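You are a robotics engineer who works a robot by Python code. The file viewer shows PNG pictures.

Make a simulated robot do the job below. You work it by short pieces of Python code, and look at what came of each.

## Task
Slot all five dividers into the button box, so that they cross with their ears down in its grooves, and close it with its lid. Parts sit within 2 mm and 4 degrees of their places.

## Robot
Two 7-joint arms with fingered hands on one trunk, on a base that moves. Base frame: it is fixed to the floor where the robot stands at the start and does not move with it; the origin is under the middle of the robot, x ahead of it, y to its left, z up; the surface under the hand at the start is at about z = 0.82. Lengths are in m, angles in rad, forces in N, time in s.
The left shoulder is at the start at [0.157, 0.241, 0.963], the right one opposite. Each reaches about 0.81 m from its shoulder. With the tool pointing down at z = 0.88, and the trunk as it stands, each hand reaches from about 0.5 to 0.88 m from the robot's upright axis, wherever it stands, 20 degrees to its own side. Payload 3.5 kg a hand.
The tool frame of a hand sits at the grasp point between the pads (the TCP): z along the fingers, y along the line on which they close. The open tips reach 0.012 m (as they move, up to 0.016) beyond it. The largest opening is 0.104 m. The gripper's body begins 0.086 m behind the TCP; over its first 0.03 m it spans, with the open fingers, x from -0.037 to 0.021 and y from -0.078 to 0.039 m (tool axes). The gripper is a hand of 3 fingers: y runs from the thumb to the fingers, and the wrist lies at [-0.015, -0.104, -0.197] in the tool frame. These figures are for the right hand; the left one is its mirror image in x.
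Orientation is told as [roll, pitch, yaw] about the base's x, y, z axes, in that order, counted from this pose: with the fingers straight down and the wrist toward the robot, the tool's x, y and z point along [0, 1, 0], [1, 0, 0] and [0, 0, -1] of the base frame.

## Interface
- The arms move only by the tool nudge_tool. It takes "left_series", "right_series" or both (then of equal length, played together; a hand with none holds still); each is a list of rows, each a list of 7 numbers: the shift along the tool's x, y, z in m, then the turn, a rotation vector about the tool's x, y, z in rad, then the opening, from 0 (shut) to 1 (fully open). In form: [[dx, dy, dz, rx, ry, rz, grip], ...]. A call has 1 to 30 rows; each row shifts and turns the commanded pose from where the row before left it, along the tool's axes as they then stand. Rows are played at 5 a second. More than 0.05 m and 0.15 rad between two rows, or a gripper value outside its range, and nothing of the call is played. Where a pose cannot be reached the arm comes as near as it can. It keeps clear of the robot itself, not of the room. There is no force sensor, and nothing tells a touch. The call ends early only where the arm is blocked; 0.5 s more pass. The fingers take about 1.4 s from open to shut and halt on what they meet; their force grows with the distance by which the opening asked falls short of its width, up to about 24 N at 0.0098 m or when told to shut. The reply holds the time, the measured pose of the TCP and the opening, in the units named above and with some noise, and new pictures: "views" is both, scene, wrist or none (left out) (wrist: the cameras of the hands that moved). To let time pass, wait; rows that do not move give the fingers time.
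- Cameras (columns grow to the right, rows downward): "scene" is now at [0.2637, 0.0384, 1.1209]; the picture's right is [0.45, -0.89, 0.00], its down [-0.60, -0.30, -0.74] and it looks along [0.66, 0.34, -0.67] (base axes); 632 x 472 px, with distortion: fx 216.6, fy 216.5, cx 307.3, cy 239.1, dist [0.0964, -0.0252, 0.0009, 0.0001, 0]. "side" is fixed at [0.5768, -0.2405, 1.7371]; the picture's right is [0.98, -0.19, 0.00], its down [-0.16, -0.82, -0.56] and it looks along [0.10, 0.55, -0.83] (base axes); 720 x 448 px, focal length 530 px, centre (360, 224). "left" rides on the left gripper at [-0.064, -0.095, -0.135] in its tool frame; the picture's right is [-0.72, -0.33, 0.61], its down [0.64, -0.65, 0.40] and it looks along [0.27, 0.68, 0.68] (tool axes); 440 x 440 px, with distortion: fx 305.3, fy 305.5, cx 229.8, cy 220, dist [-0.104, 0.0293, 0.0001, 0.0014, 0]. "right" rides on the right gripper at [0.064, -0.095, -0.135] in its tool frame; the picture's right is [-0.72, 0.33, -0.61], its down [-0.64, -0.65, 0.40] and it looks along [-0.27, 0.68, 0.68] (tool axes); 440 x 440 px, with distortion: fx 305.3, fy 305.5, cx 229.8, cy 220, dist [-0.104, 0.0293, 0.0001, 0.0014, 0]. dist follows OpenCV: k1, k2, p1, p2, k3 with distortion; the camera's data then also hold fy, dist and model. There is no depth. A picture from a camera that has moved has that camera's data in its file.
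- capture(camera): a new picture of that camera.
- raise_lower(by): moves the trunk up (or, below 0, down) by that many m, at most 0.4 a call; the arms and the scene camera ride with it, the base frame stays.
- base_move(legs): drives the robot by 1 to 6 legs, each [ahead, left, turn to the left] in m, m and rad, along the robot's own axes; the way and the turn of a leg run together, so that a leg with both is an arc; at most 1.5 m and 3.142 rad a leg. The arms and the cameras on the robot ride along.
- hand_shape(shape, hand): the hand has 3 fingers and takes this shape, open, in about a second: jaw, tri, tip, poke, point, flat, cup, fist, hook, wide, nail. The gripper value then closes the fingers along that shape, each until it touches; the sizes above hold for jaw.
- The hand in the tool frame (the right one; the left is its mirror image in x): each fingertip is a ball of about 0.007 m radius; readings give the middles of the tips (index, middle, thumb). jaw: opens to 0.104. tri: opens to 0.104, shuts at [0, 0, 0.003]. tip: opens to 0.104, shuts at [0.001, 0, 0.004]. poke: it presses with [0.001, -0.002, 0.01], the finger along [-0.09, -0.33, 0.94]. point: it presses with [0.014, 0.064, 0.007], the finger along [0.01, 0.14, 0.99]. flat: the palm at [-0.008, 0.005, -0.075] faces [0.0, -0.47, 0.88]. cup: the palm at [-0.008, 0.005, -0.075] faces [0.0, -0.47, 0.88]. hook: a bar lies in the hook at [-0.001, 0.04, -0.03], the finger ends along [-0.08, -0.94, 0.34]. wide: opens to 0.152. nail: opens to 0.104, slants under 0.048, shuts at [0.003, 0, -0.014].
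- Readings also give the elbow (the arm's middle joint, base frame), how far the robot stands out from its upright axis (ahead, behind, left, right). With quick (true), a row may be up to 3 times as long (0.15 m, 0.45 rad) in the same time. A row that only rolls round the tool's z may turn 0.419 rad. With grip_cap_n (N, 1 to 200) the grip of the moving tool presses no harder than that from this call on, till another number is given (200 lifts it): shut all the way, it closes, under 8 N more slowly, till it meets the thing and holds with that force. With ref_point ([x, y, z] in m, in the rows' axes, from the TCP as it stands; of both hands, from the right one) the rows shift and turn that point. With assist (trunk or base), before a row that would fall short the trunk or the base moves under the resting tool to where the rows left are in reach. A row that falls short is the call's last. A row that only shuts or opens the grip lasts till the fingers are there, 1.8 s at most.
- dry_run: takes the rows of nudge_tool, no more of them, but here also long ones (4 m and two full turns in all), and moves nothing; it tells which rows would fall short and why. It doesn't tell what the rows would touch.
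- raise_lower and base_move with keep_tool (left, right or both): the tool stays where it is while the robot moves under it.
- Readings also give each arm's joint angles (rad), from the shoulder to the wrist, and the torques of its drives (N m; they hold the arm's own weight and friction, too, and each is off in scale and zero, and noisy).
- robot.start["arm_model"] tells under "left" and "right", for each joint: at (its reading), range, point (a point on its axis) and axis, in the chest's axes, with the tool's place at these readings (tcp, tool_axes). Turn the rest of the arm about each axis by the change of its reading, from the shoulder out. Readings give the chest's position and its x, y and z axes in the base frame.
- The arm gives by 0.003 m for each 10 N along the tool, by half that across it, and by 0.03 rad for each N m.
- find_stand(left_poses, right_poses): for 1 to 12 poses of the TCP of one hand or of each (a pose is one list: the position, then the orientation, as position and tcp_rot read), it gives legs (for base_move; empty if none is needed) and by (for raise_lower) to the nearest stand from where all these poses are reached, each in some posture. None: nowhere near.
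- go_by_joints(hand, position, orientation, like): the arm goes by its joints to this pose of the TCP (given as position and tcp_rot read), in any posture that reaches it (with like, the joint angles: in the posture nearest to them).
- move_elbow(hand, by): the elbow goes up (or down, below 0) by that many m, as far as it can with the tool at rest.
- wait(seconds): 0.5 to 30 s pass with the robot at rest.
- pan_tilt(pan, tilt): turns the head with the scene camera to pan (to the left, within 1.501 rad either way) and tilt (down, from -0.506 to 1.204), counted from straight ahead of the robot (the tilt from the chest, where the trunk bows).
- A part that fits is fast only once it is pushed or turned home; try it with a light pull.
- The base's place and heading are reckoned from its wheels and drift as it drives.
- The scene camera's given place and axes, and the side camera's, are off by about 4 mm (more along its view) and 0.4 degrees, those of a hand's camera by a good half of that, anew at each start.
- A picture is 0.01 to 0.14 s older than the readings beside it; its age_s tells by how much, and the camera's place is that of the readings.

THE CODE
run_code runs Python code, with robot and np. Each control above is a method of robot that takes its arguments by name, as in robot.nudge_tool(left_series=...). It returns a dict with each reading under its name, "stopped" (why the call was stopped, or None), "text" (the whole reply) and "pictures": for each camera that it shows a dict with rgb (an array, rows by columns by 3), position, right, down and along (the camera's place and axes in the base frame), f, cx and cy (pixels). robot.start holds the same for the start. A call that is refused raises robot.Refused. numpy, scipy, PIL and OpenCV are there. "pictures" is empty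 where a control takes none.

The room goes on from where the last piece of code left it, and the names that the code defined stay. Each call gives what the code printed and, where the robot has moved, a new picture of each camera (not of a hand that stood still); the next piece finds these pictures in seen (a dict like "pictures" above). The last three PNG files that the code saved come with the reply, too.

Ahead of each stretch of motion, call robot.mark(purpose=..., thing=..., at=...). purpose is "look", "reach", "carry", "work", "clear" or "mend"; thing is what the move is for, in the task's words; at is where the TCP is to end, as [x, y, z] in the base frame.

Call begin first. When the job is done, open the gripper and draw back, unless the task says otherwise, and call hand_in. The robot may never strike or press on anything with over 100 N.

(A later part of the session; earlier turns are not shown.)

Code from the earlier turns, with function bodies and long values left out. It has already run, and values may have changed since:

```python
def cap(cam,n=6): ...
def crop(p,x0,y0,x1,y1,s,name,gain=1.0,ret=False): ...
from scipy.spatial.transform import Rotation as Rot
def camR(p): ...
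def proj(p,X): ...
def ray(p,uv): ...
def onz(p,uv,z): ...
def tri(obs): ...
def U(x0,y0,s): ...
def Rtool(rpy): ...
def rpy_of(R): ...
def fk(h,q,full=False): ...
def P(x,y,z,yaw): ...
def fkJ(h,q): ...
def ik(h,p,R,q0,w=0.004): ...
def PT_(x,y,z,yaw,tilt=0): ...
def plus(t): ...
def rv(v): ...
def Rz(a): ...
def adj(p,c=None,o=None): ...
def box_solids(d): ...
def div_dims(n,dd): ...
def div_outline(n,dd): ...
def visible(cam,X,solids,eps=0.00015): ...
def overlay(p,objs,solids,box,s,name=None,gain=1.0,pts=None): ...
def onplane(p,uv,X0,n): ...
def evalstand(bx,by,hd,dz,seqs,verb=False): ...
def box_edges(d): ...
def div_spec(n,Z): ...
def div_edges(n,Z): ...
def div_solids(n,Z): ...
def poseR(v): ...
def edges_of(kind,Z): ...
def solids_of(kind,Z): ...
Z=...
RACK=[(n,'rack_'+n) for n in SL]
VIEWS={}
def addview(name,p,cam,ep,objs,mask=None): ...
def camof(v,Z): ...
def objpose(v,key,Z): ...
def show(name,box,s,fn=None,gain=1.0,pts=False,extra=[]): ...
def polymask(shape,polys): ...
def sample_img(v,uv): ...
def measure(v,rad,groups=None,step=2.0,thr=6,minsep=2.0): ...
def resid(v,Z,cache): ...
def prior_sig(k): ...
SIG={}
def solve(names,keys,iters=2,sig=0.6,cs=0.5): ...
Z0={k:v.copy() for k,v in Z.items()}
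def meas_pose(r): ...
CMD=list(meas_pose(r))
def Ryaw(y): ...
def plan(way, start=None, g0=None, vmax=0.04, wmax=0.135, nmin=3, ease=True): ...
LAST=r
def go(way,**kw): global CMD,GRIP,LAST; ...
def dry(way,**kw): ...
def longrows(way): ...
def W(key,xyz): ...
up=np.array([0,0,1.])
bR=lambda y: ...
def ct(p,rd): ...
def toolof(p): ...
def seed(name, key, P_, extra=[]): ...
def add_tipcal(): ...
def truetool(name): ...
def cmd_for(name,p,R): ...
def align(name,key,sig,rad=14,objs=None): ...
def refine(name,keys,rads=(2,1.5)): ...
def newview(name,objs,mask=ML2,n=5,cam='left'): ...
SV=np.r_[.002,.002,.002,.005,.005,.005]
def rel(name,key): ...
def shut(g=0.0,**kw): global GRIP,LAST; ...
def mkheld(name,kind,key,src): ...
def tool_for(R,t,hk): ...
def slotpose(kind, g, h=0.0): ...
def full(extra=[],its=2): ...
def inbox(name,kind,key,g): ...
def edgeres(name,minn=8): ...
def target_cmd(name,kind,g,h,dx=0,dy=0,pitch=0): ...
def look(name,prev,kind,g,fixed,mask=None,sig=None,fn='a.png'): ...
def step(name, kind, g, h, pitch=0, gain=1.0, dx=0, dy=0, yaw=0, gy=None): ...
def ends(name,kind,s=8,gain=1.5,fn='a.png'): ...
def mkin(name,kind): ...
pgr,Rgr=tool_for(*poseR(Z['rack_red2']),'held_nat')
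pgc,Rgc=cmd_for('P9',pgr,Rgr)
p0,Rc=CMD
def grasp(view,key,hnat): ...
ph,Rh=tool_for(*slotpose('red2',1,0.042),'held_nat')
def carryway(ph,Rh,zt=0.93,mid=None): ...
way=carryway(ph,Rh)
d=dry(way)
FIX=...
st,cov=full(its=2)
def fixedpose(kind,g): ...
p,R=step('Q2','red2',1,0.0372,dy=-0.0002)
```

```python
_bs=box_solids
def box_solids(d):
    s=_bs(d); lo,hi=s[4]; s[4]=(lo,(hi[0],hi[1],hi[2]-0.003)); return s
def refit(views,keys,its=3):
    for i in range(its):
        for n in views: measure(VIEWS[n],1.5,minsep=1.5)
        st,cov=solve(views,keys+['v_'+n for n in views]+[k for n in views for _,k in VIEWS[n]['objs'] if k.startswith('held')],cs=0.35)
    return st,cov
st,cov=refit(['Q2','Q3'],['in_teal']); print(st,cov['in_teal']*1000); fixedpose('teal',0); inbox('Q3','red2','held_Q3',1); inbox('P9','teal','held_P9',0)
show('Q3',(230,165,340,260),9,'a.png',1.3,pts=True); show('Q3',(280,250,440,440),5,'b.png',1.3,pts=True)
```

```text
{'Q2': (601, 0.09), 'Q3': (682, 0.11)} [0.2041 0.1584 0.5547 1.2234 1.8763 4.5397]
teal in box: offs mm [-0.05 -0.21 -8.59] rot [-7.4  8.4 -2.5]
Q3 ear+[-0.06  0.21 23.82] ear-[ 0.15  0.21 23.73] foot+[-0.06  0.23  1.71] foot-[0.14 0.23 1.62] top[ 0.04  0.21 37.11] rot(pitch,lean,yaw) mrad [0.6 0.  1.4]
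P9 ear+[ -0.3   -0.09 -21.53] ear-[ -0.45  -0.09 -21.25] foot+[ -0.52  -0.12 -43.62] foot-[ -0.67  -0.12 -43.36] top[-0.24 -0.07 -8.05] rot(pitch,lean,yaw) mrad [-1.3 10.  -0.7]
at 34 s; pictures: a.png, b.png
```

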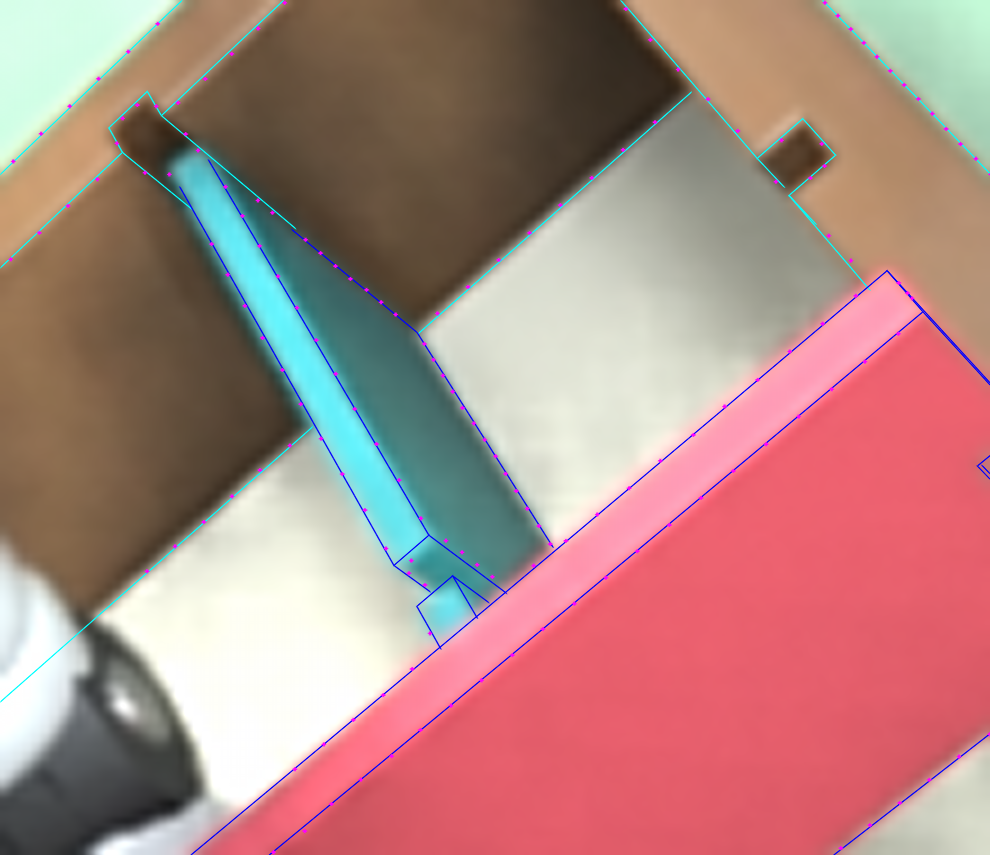

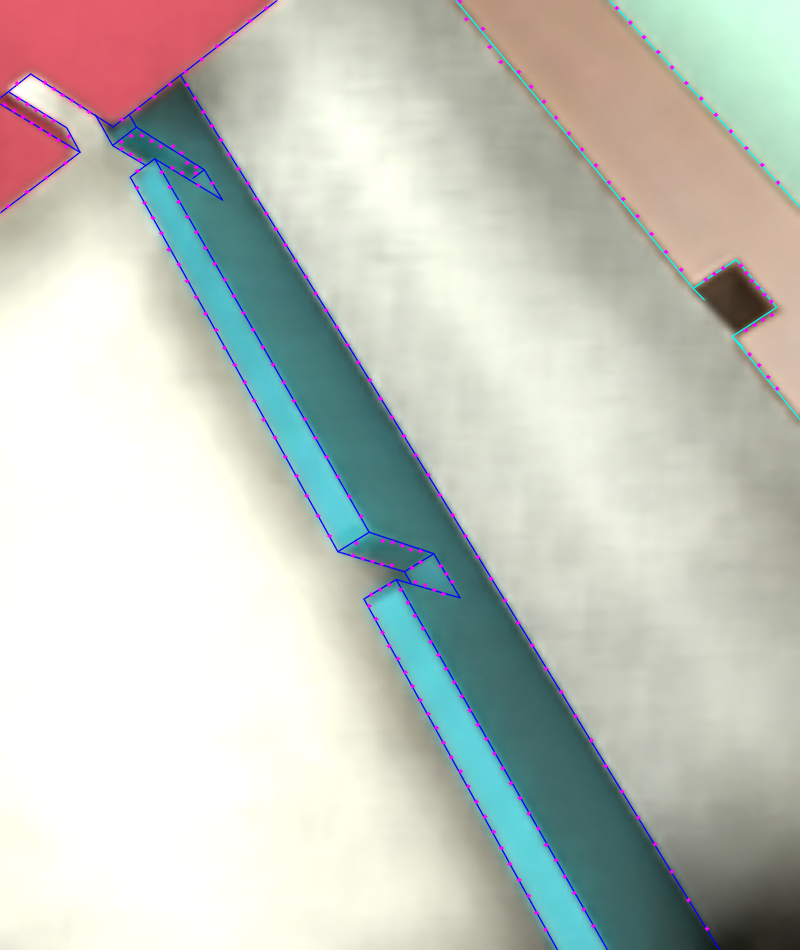

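```python
def setin(kind,g):
    R,t=slotpose(kind,g,-0.0082); k='in_'+kind; Z0[k]=np.r_[t,Rot.from_matrix(R).as_euler('xyz')[2],0,0]; SIG[k]=np.r_[.001,.001,.0001,.005,.03,.0005]
    if k not in Z: Z[k]=Z0[k].copy()
setin('teal',0); refit(['Q2','Q3'],['in_teal']); fixedpose('teal',0)
p,R=step('Q3','red2',1,0.0150,gain=0.5,pitch=0.002)
go([(p,R,0,0.006)])
o=look('Q4','Q3','red2',1,FIX)
```

```text
teal in box: offs mm [-0.16 -0.05 -8.2 ] rot [-0.1  7.3 -0.8]
6 rows; t 35.6 pos [0.7683 0.0516 0.884 ] err mm [ 0.4589 -0.41   -0.6664] rot err mrad [-3.6723  1.555   1.8362] w 0.0003 q [2.103, 1.246, -2.019, 1.93, 1.826, -0.677, -0.377]
[11.9, 11.9, 11.89, 11.89] [11.32, 11.3, 11.29, 11.29] {'Q4': (694, 0.1)} held [ -0.2  12.1   8.6 -22.2  85.5 -27.6] v [-0.7 -1.1  0.5  0.8 -1.4  0.6]
Q4 ear+[0.23 0.18 3.42] ear-[-0.15  0.18  2.07] foot+[  0.29   0.37 -18.71] foot-[ -0.07   0.38 -20.  ] top[-0.    0.06 16.08] rot(pitch,lean,yaw) mrad [ 8.7 -3.3 -2.5]
at 36 s; pictures: scene, left, side, a.png
```

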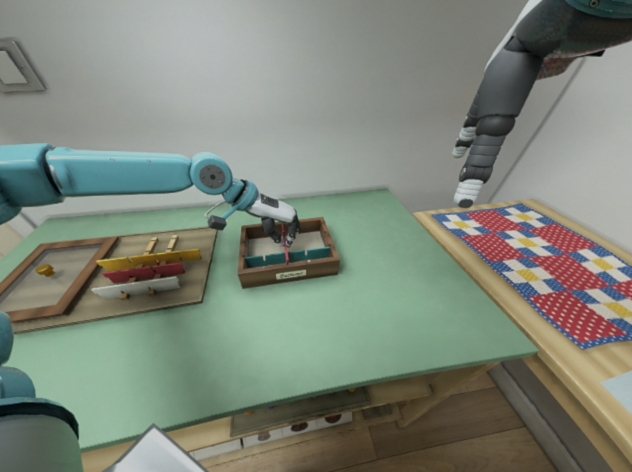

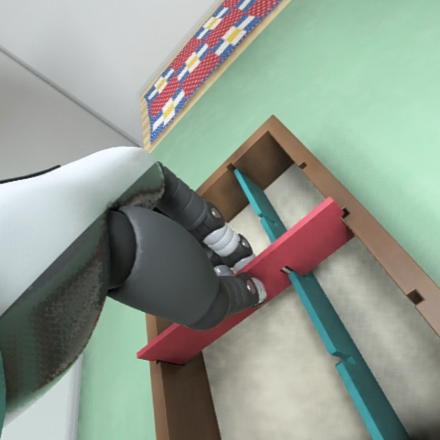

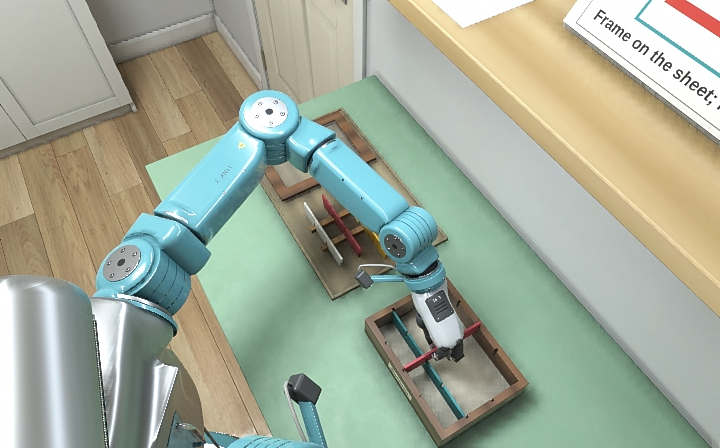

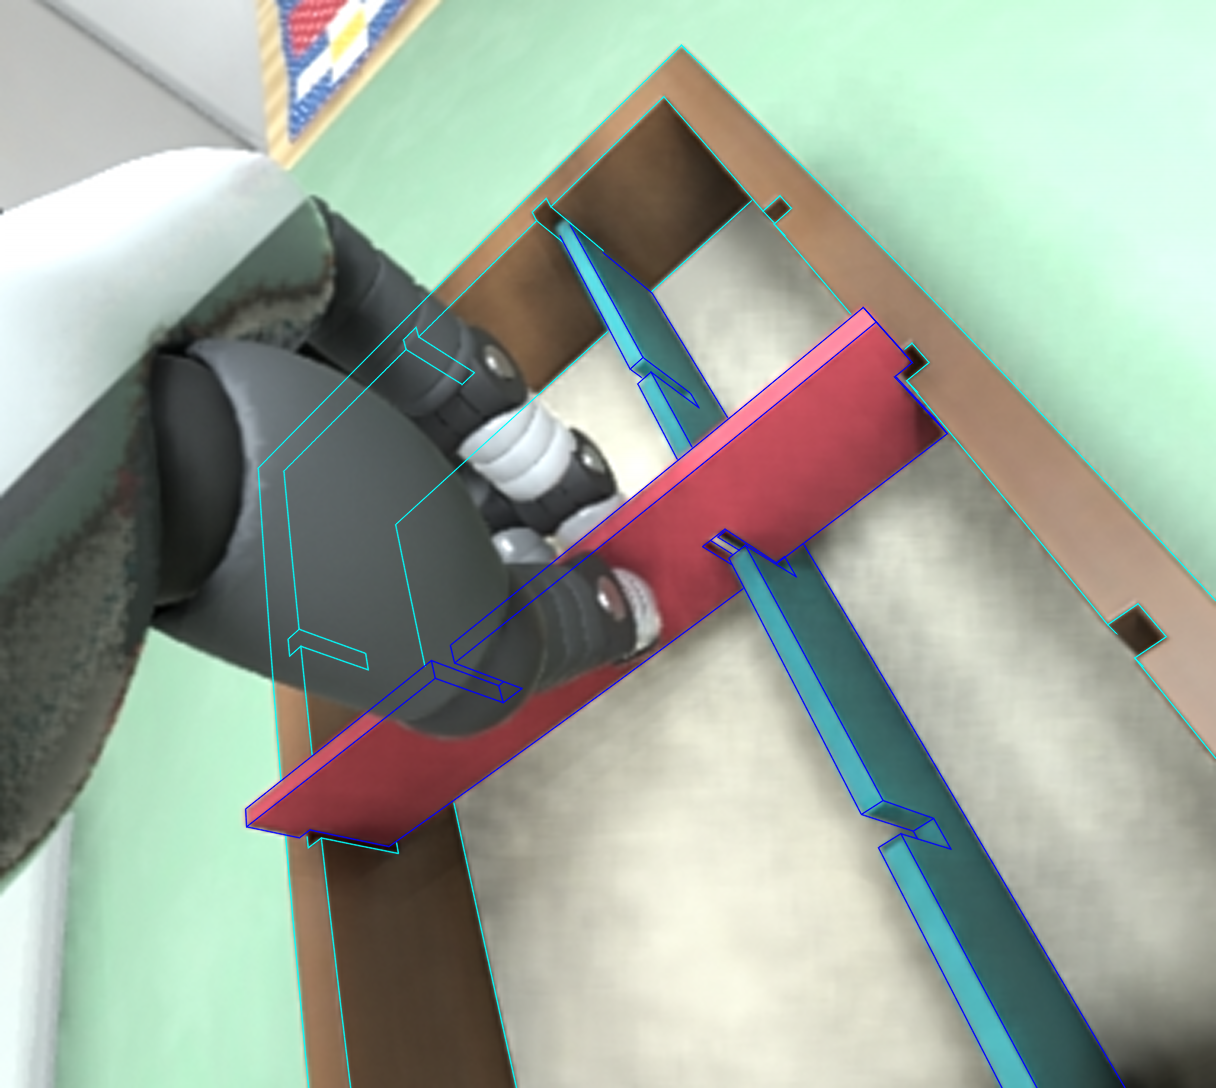

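```python
refit(['Q2','Q3','Q4'],['in_teal']); fixedpose('teal',0); inbox('Q4','red2','held_Q4',1)
p1,R1=step('Q4','red2',1,0.0145,gain=0.6,pitch=0.004,dy=-0.0002,gy=0.8)
go([(p1,R1,0,0.002),(p1-0.0075*up,R1,0,0.003)])
o=look('Q5','Q4','red2',1,FIX)
```

```text
teal in box: offs mm [-0.14 -0.06 -8.19] rot [-0.1  7.9 -1.1]
Q4 ear+[0.23 0.19 3.42] ear-[-0.17  0.2   2.13] foot+[  0.29   0.37 -18.71] foot-[ -0.1    0.38 -19.94] top[-0.01  0.08 16.11] rot(pitch,lean,yaw) mrad [ 8.3 -3.  -2.6]
6 rows; t 37.1 pos [0.7679 0.0517 0.8771] err mm [ 0.3702 -0.1905  1.4967] rot err mrad [-5.453  -4.7658  2.3524] w 0.0003 q [2.084, 1.248, -2.023, 1.932, 1.817, -0.66, -0.38]
[10.61, 10.6, 10.59, 10.58] [11.18, 11.17, 11.14, 11.14] {'Q5': (687, 0.11)} held [  -0.6   13.     8.3  -25.8   79.7 -102.5] v [-1.1 -1.   1.6 -0.6 -0.4 -0.3]
Q5 ear+[ -0.03  -0.17 -10.07] ear-[-0.98  0.18  0.22] foot+[  0.16  -1.62 -31.89] foot-[ -0.75  -1.29 -22.07] top[-0.63  0.89  8.38] rot(pitch,lean,yaw) mrad [-66.2 -10.   -5.5]
at 37 s; pictures: scene, left, side, a.png
```

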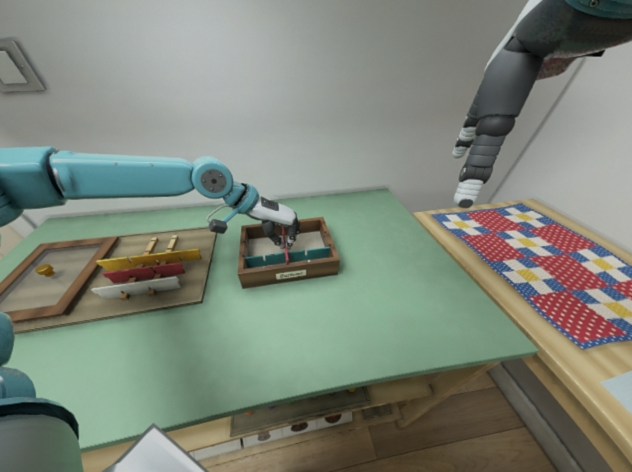

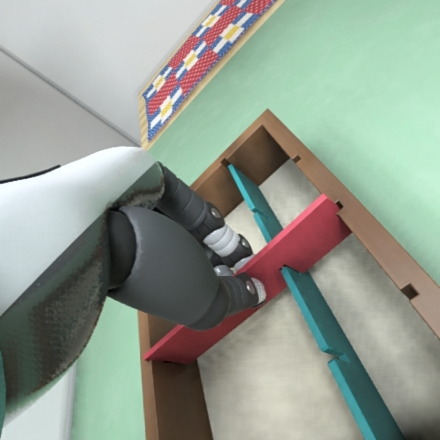

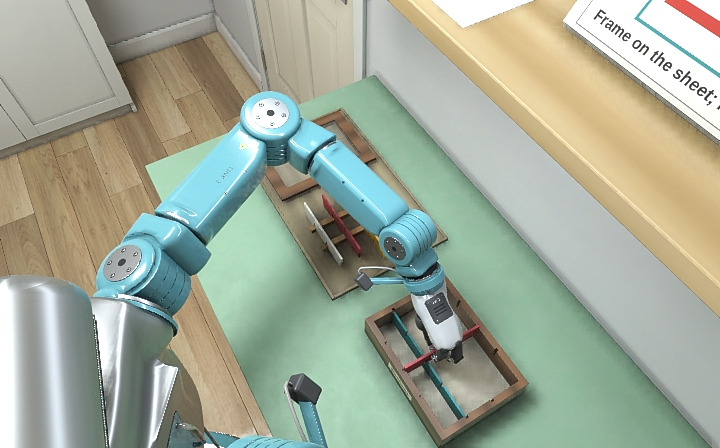

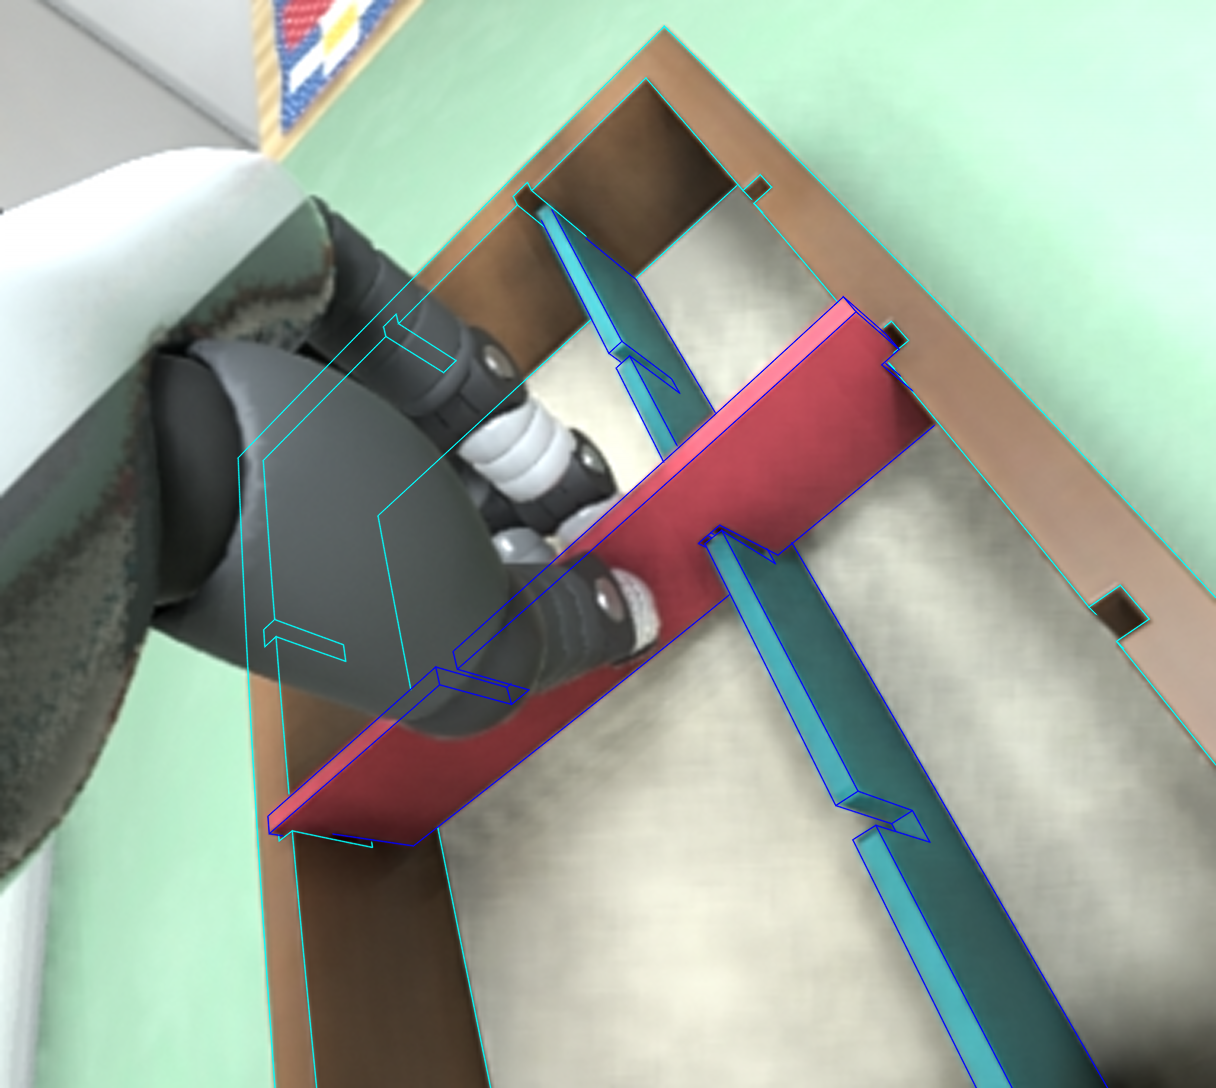

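```python
robot.mark(purpose='mend',thing='far red short divider (near ear on the rim)',at=list(map(float,CMD[0]+0.003*up)))
p,R=step('Q5','red2',1,0.0120,pitch=-0.020,gain=1.0,dy=0.0); print((p-CMD[0])*1000,Rot.from_matrix(R@CMD[1].T).as_rotvec()*1000)
go([(p,R,0)],nmin=3)
o=look('Q6','Q5','red2',1,FIX,fn=None); ends('Q6','red2',7)
```

```text
[ 0.017  -0.648   3.0261] [ 24.8336 -40.2786   5.7094]
3 rows; t 37.9 pos [0.767  0.0511 0.879 ] err mm [-0.5468 -0.1425  0.3706] rot err mrad [-4.9016 -0.7417 -3.0383] w 0.0003 q [2.176, 1.241, -2.108, 1.972, 1.744, -0.639, -0.312]
[11.22, 11.22, 11.22, 11.21] [11.06, 11.03, 11.03, 11.0] {'Q6': (693, 0.12)} held [  -0.6   13.2    8.   -27.8   80.5 -128.4] v [-1.9  1.2  2.   4.3  1.6 -3.4]
Q6 ear+[ 0.03 -0.29 -7.94] ear-[-0.83 -0.08  0.1 ] foot+[ -0.02  -1.43 -29.83] foot-[ -0.84  -1.23 -22.16] top[-0.38  0.5   9.4 ] rot(pitch,lean,yaw) mrad [-51.7   1.2  -5.6]
at 38 s; pictures: scene, side, a.png
```

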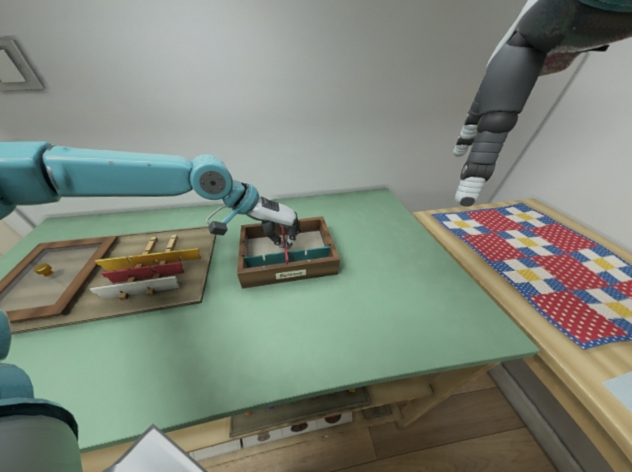

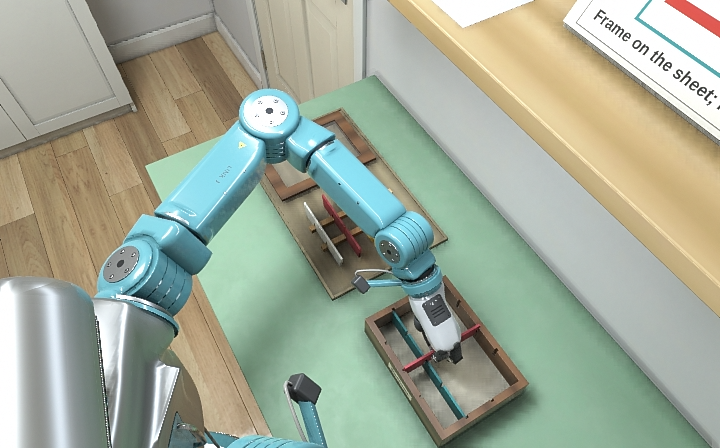

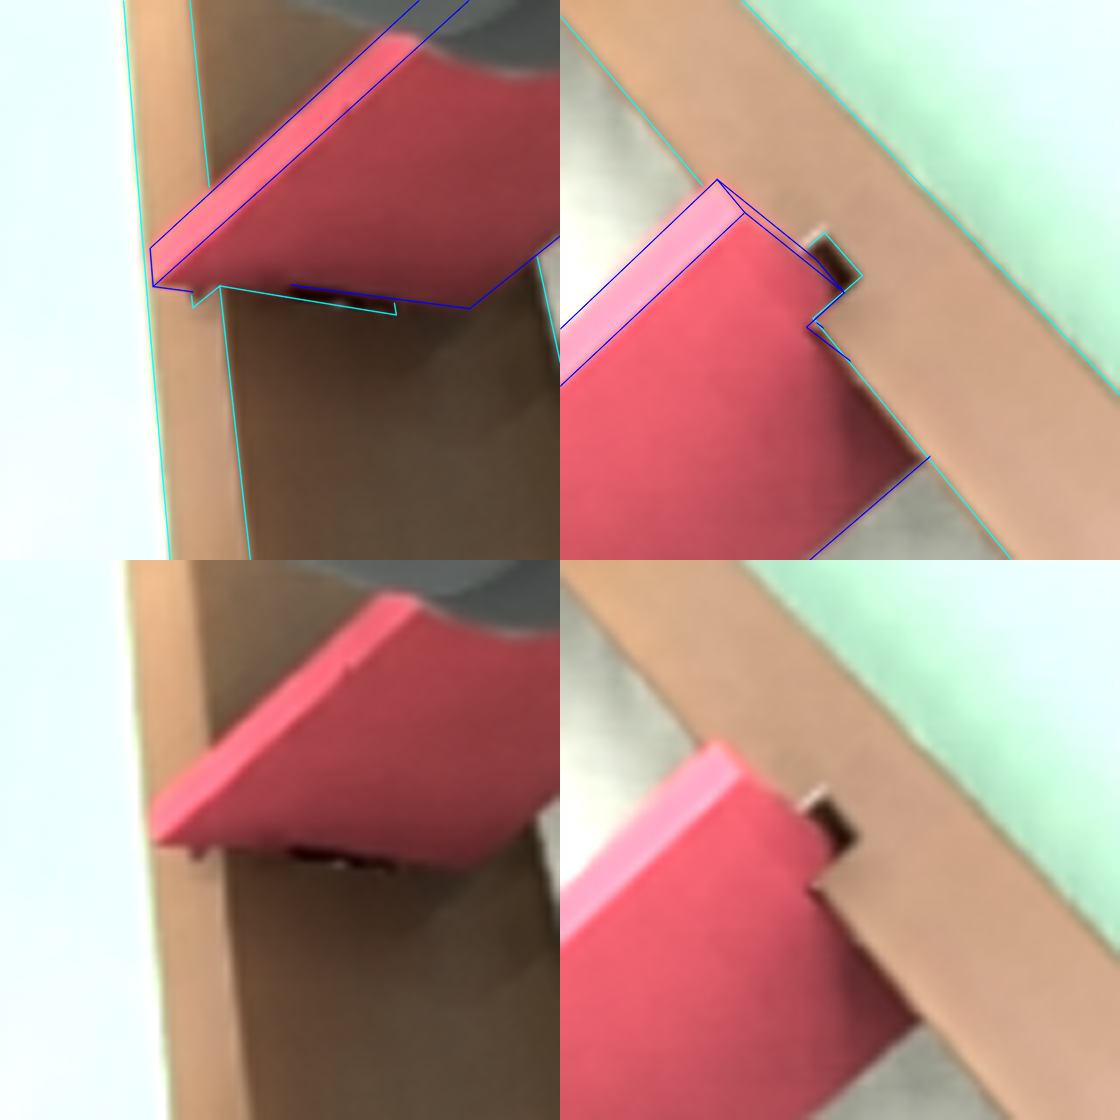

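```python
p,R=step('Q6','red2',1,0.0133,pitch=-0.028,gain=1.0,dy=0.0,dx=0.0001); print((p-CMD[0])*1000,Rot.from_matrix(R@CMD[1].T).as_rotvec()*1000)
go([(CMD[0]+0.0025*up,CMD[1],0,0.002),(p,R,0,0.0015)],nmin=3,ease=False)
o=look('Q7','Q6','red2',1,FIX,fn=None); ends('Q7','red2',7)
```

```text
[ 0.2742 -0.4949  3.6007] [  6.805  -22.7691   5.5902]
3 rows; t 39.0 pos [0.7679 0.0509 0.8793] err mm [ 0.079   0.1524 -2.9301] rot err mrad [0.9679 5.4943 0.8546] w 0.0003 q [2.189, 1.243, -2.112, 1.991, 1.693, -0.642, -0.262]
[10.07, 10.06, 10.05, 9.98] [11.07, 11.07, 11.03, 11.01] {'Q7': (720, 0.14)} held [  0.   12.3   8.2 -34.   90.6 -48. ] v [-0.1  1.   2.2 -0.2  3.6 -0.4]
Q7 ear+[ 0.91 -0.32  3.17] ear-[ 0.45 -0.12 -4.8 ] foot+[  0.46   0.82 -19.08] foot-[  0.02   1.01 -26.69] top[ 0.94 -0.9  12.5 ] rot(pitch,lean,yaw) mrad [51.4 20.1 -1.9]
at 39 s; pictures: scene, side, a.png
```

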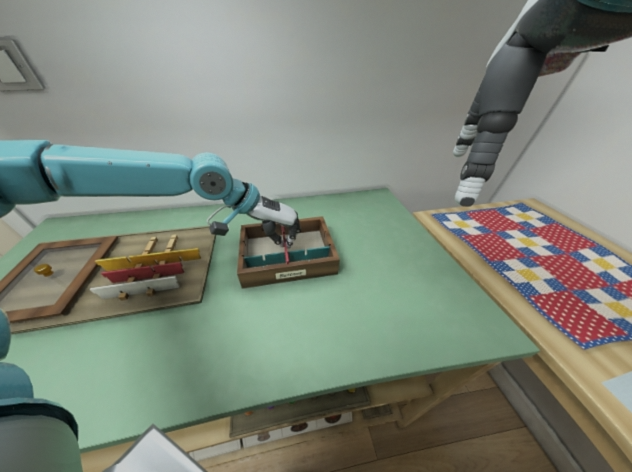

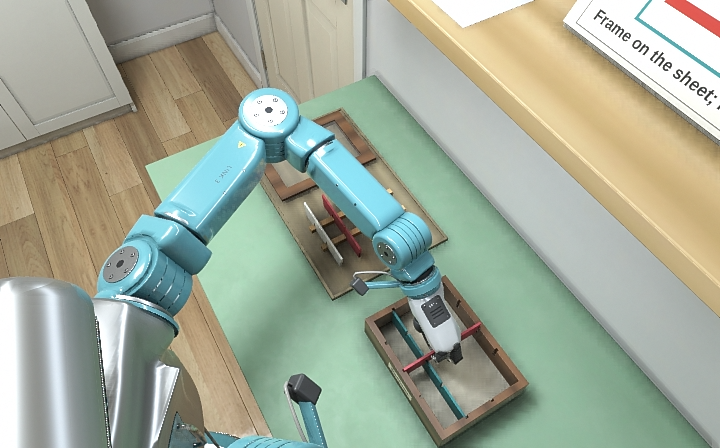

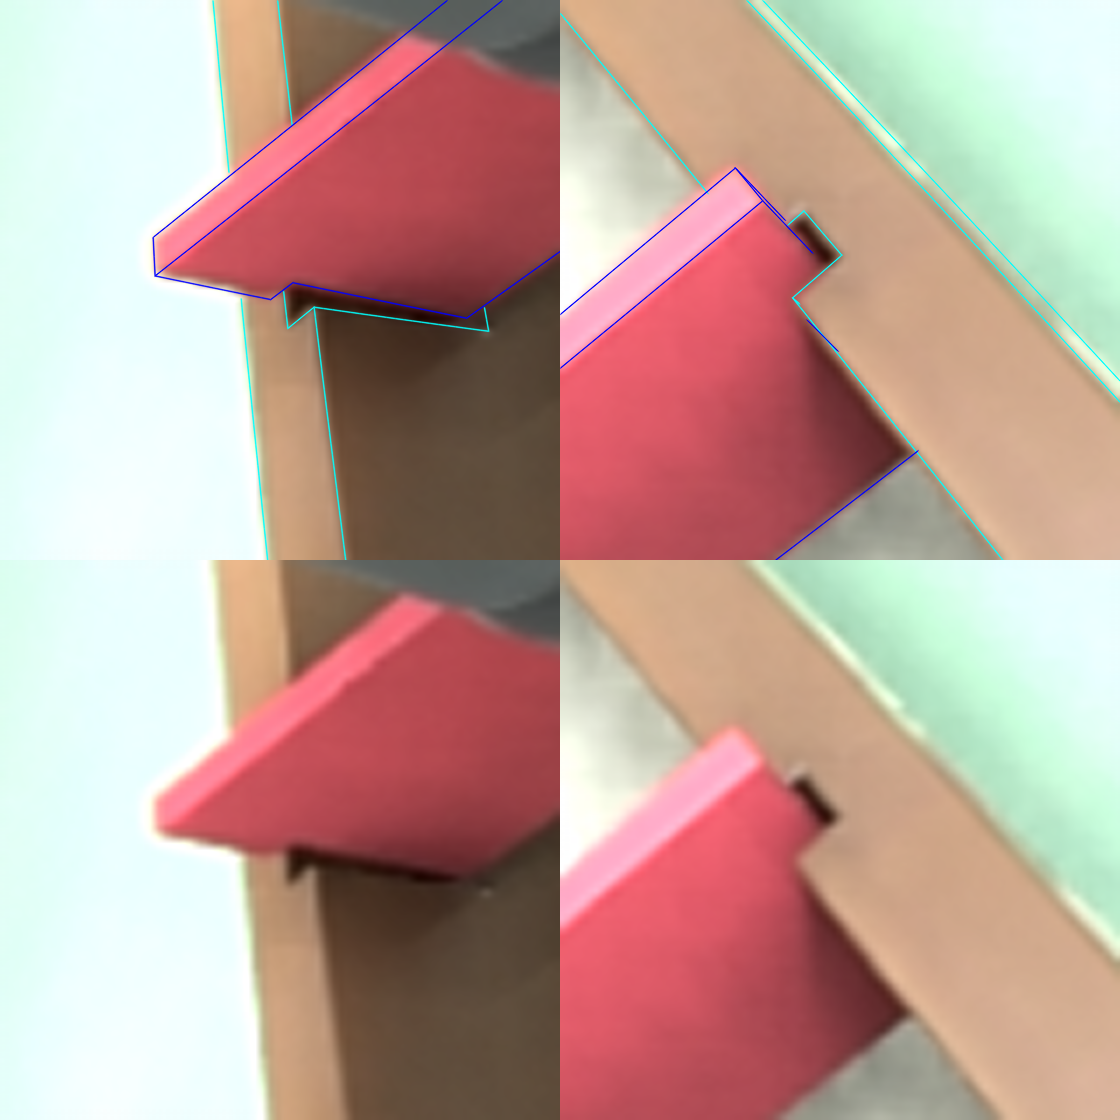

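```python
robot.mark(purpose='carry',thing='far red short divider',at=list(map(float,tool_for(*slotpose('red2',1,-0.008),'held_nat')[0])))
p1,R1=step('Q7','red2',1,0.0120,pitch=0.030,gain=0.9,dy=0.0); p,R=step('Q7','red2',1,0.0100,pitch=0.015,gain=0.9,dy=0.0); print((p-CMD[0])*1000,Rot.from_matrix(R@CMD[1].T).as_rotvec()*1000)
go([(p1,R1,0,0.0005),(p,R,0,0.001)],nmin=4,ease=False)
o=look('Q8','Q7','red2',1,FIX,fn=None); ends('Q8','red2',7)
```

```text
[ 0.1127  0.7418 -2.0638] [-29.1637  28.2412   2.1305]
4 rows; t 40.1 pos [0.7683 0.0499 0.8795] err mm [ 0.3663 -1.5894 -0.6663] rot err mrad [ 3.1664 -0.0085  0.1011] w 0.0003 q [2.166, 1.25, -2.1, 1.967, 1.759, -0.634, -0.321]
[11.38, 11.38, 11.38, 11.37] [10.71, 10.67, 10.62, 10.56] {'Q8': (677, 0.13)} held [ -0.2  12.    8.3 -34.3  88.1 -53.2] v [-1.8 -0.   1.2  0.5 -2.7  0.5]
Q8 ear+[-0.01  0.05 -1.14] ear-[-0.36  0.08 -4.05] foot+[  0.05   0.47 -23.31] foot-[ -0.29   0.49 -26.08] top[-0.22 -0.18 10.74] rot(pitch,lean,yaw) mrad [18.7 -2.9 -2.3]
at 40 s; pictures: scene, side, a.png
```

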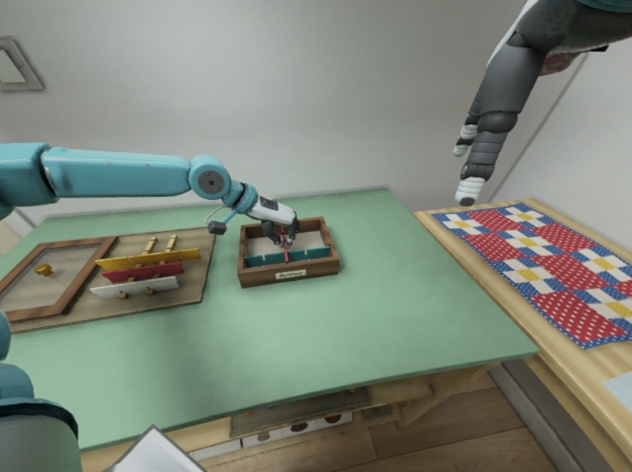

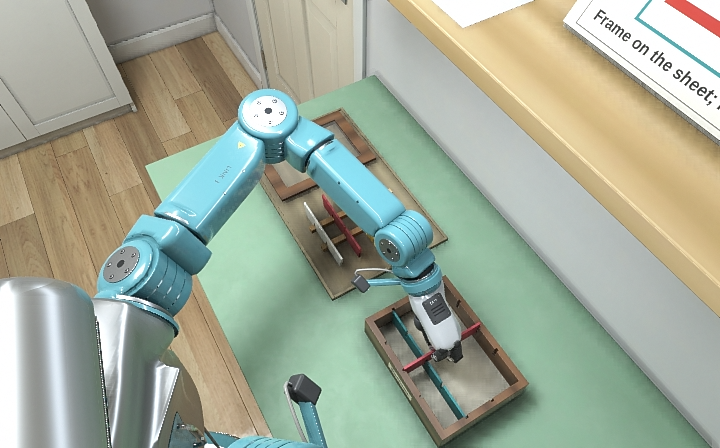

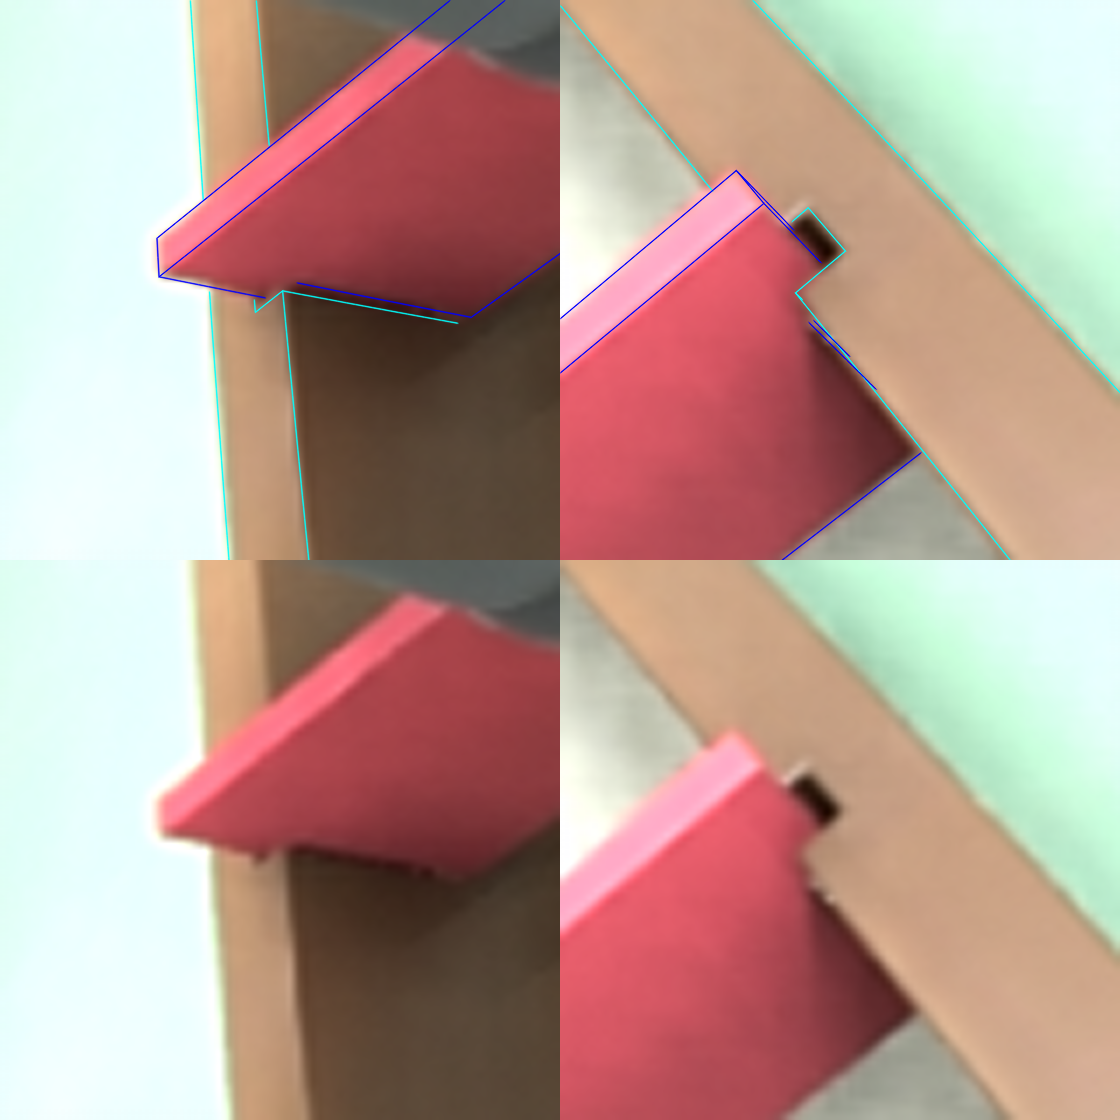

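```python
p1,R1=step('Q8','red2',1,0.0100,pitch=0.0,gain=0.5,dy=-0.0002,gy=1.0)
go([(p1,R1,0,0.0005),(p1-0.006*up,R1,0,0.002)],nmin=4,ease=False)
o=look('Q9','Q8','red2',1,FIX,fn='a.png')
```

```text
5 rows; t 41.4 pos [0.7678 0.0499 0.8711] err mm [ 0.003  -1.423  -2.5405] rot err mrad [ 5.259   0.0527 -0.6601] w 0.0003 q [2.145, 1.243, -2.098, 1.951, 1.78, -0.625, -0.339]
[11.15, 11.15, 11.15, 11.15] [10.37, 10.36, 10.36, 10.35] {'Q9': (715, 0.12)} held [ -0.6  12.1   8.9 -38.8  87.6 -61.9] v [-2.5  0.4  2.5  1.1  0.3 -1.9]
Q9 ear+[-0.34 -0.55 -9.36] ear-[-1.23 -0.54 -7.79] foot+[ -0.41  -0.78 -31.43] foot-[ -1.26  -0.77 -29.92] top[-0.76 -0.41  4.76] rot(pitch,lean,yaw) mrad [-10.1   2.1  -5.8]
at 41 s; pictures: scene, left, side, a.png
```

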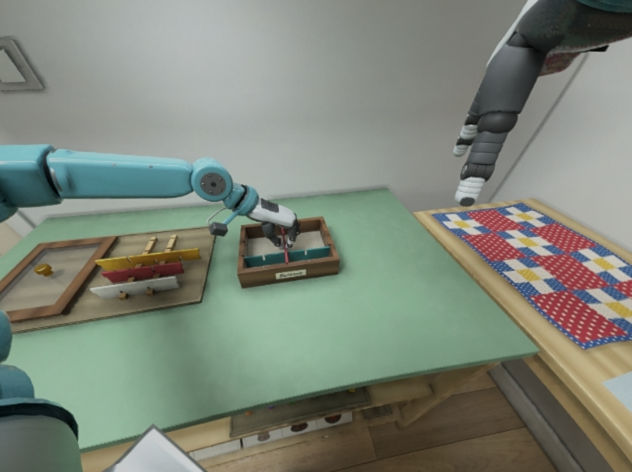

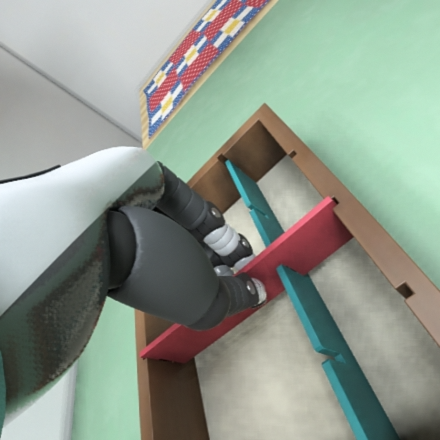

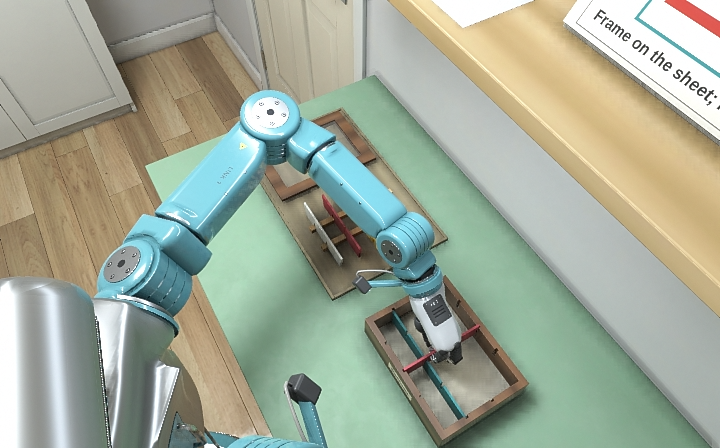

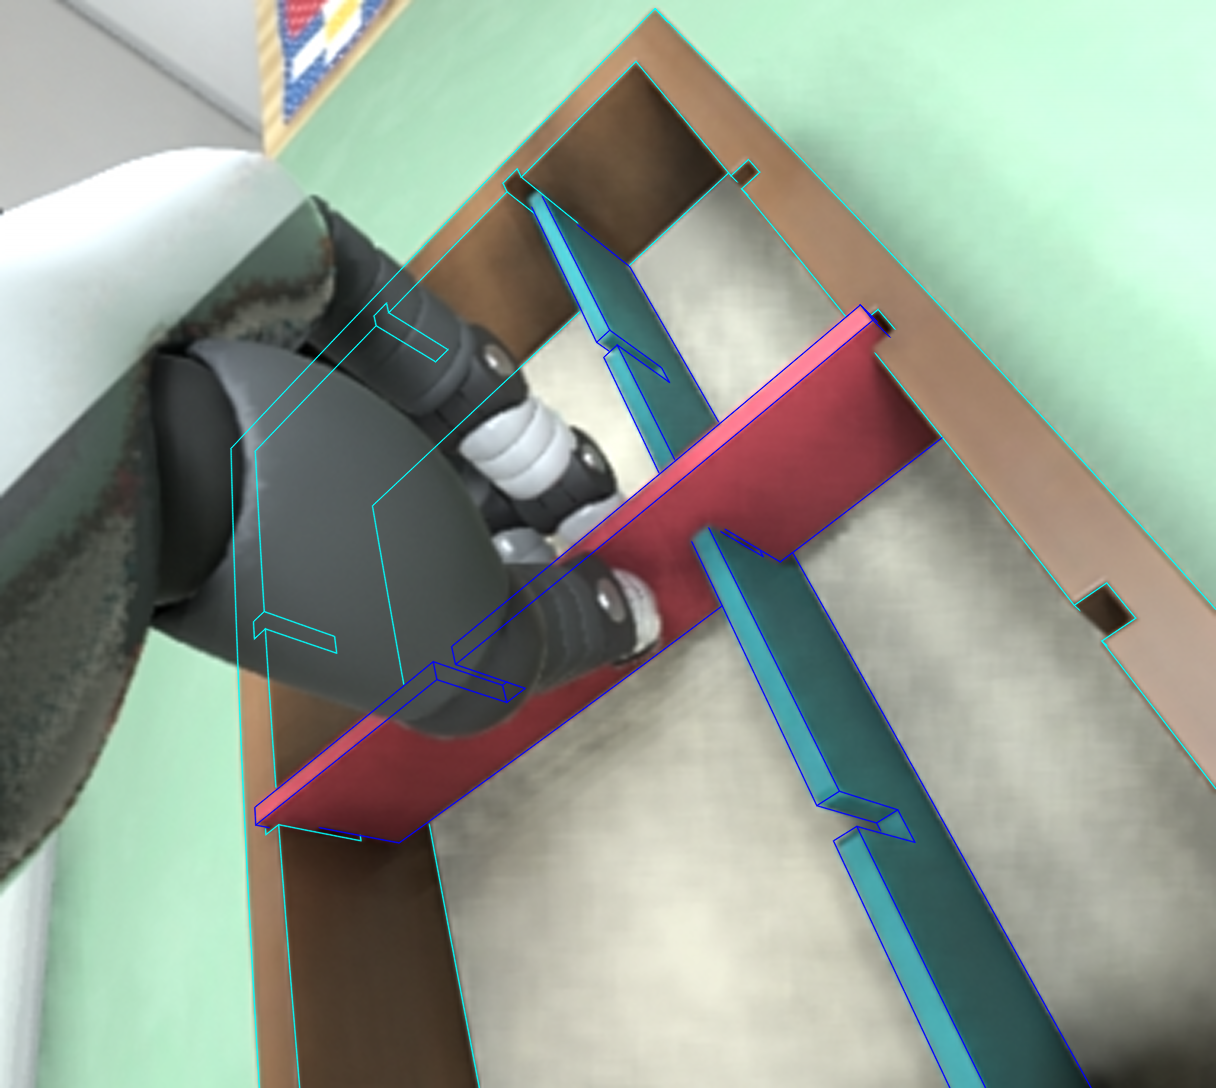

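```python
p,R=step('Q9','red2',1,-0.0088,pitch=-0.003,gain=0.4,dy=-0.0002)
go([(p,R,0,0.004)])
o=look('Q10','Q9','red2',1,FIX,fn='a.png'); print(LAST['left_joint torques'])
```

```text
6 rows; t 42.8 pos [0.7676 0.0505 0.8596] err mm [-0.3054 -0.5041 -0.3966] rot err mrad [ 2.0058  3.2057 -3.6815] w 0.0003 q [2.115, 1.239, -2.103, 1.951, 1.759, -0.595, -0.337]
[11.39, 11.39, 11.38, 11.38] [11.37, 11.36, 11.34, 11.32] {'Q10': (756, 0.12)} held [ -0.2  12.6   8.4 -36.4  90.9 -56.9] v [-1.3 -0.2  1.3  1.   0.7 -2.1]
Q10 ear+[ -0.24  -0.52 -21.25] ear-[ -0.7   -0.52 -20.59] foot+[ -0.36  -0.62 -43.34] foot-[ -0.8   -0.62 -42.71] top[-0.41 -0.47 -7.58] rot(pitch,lean,yaw) mrad [-4.2  4.8 -3. ]
[8.03, -1.93, 6.21, 1.06, 0.37, 0.16, 0.19]
at 43 s; pictures: scene, left, side, a.png
```

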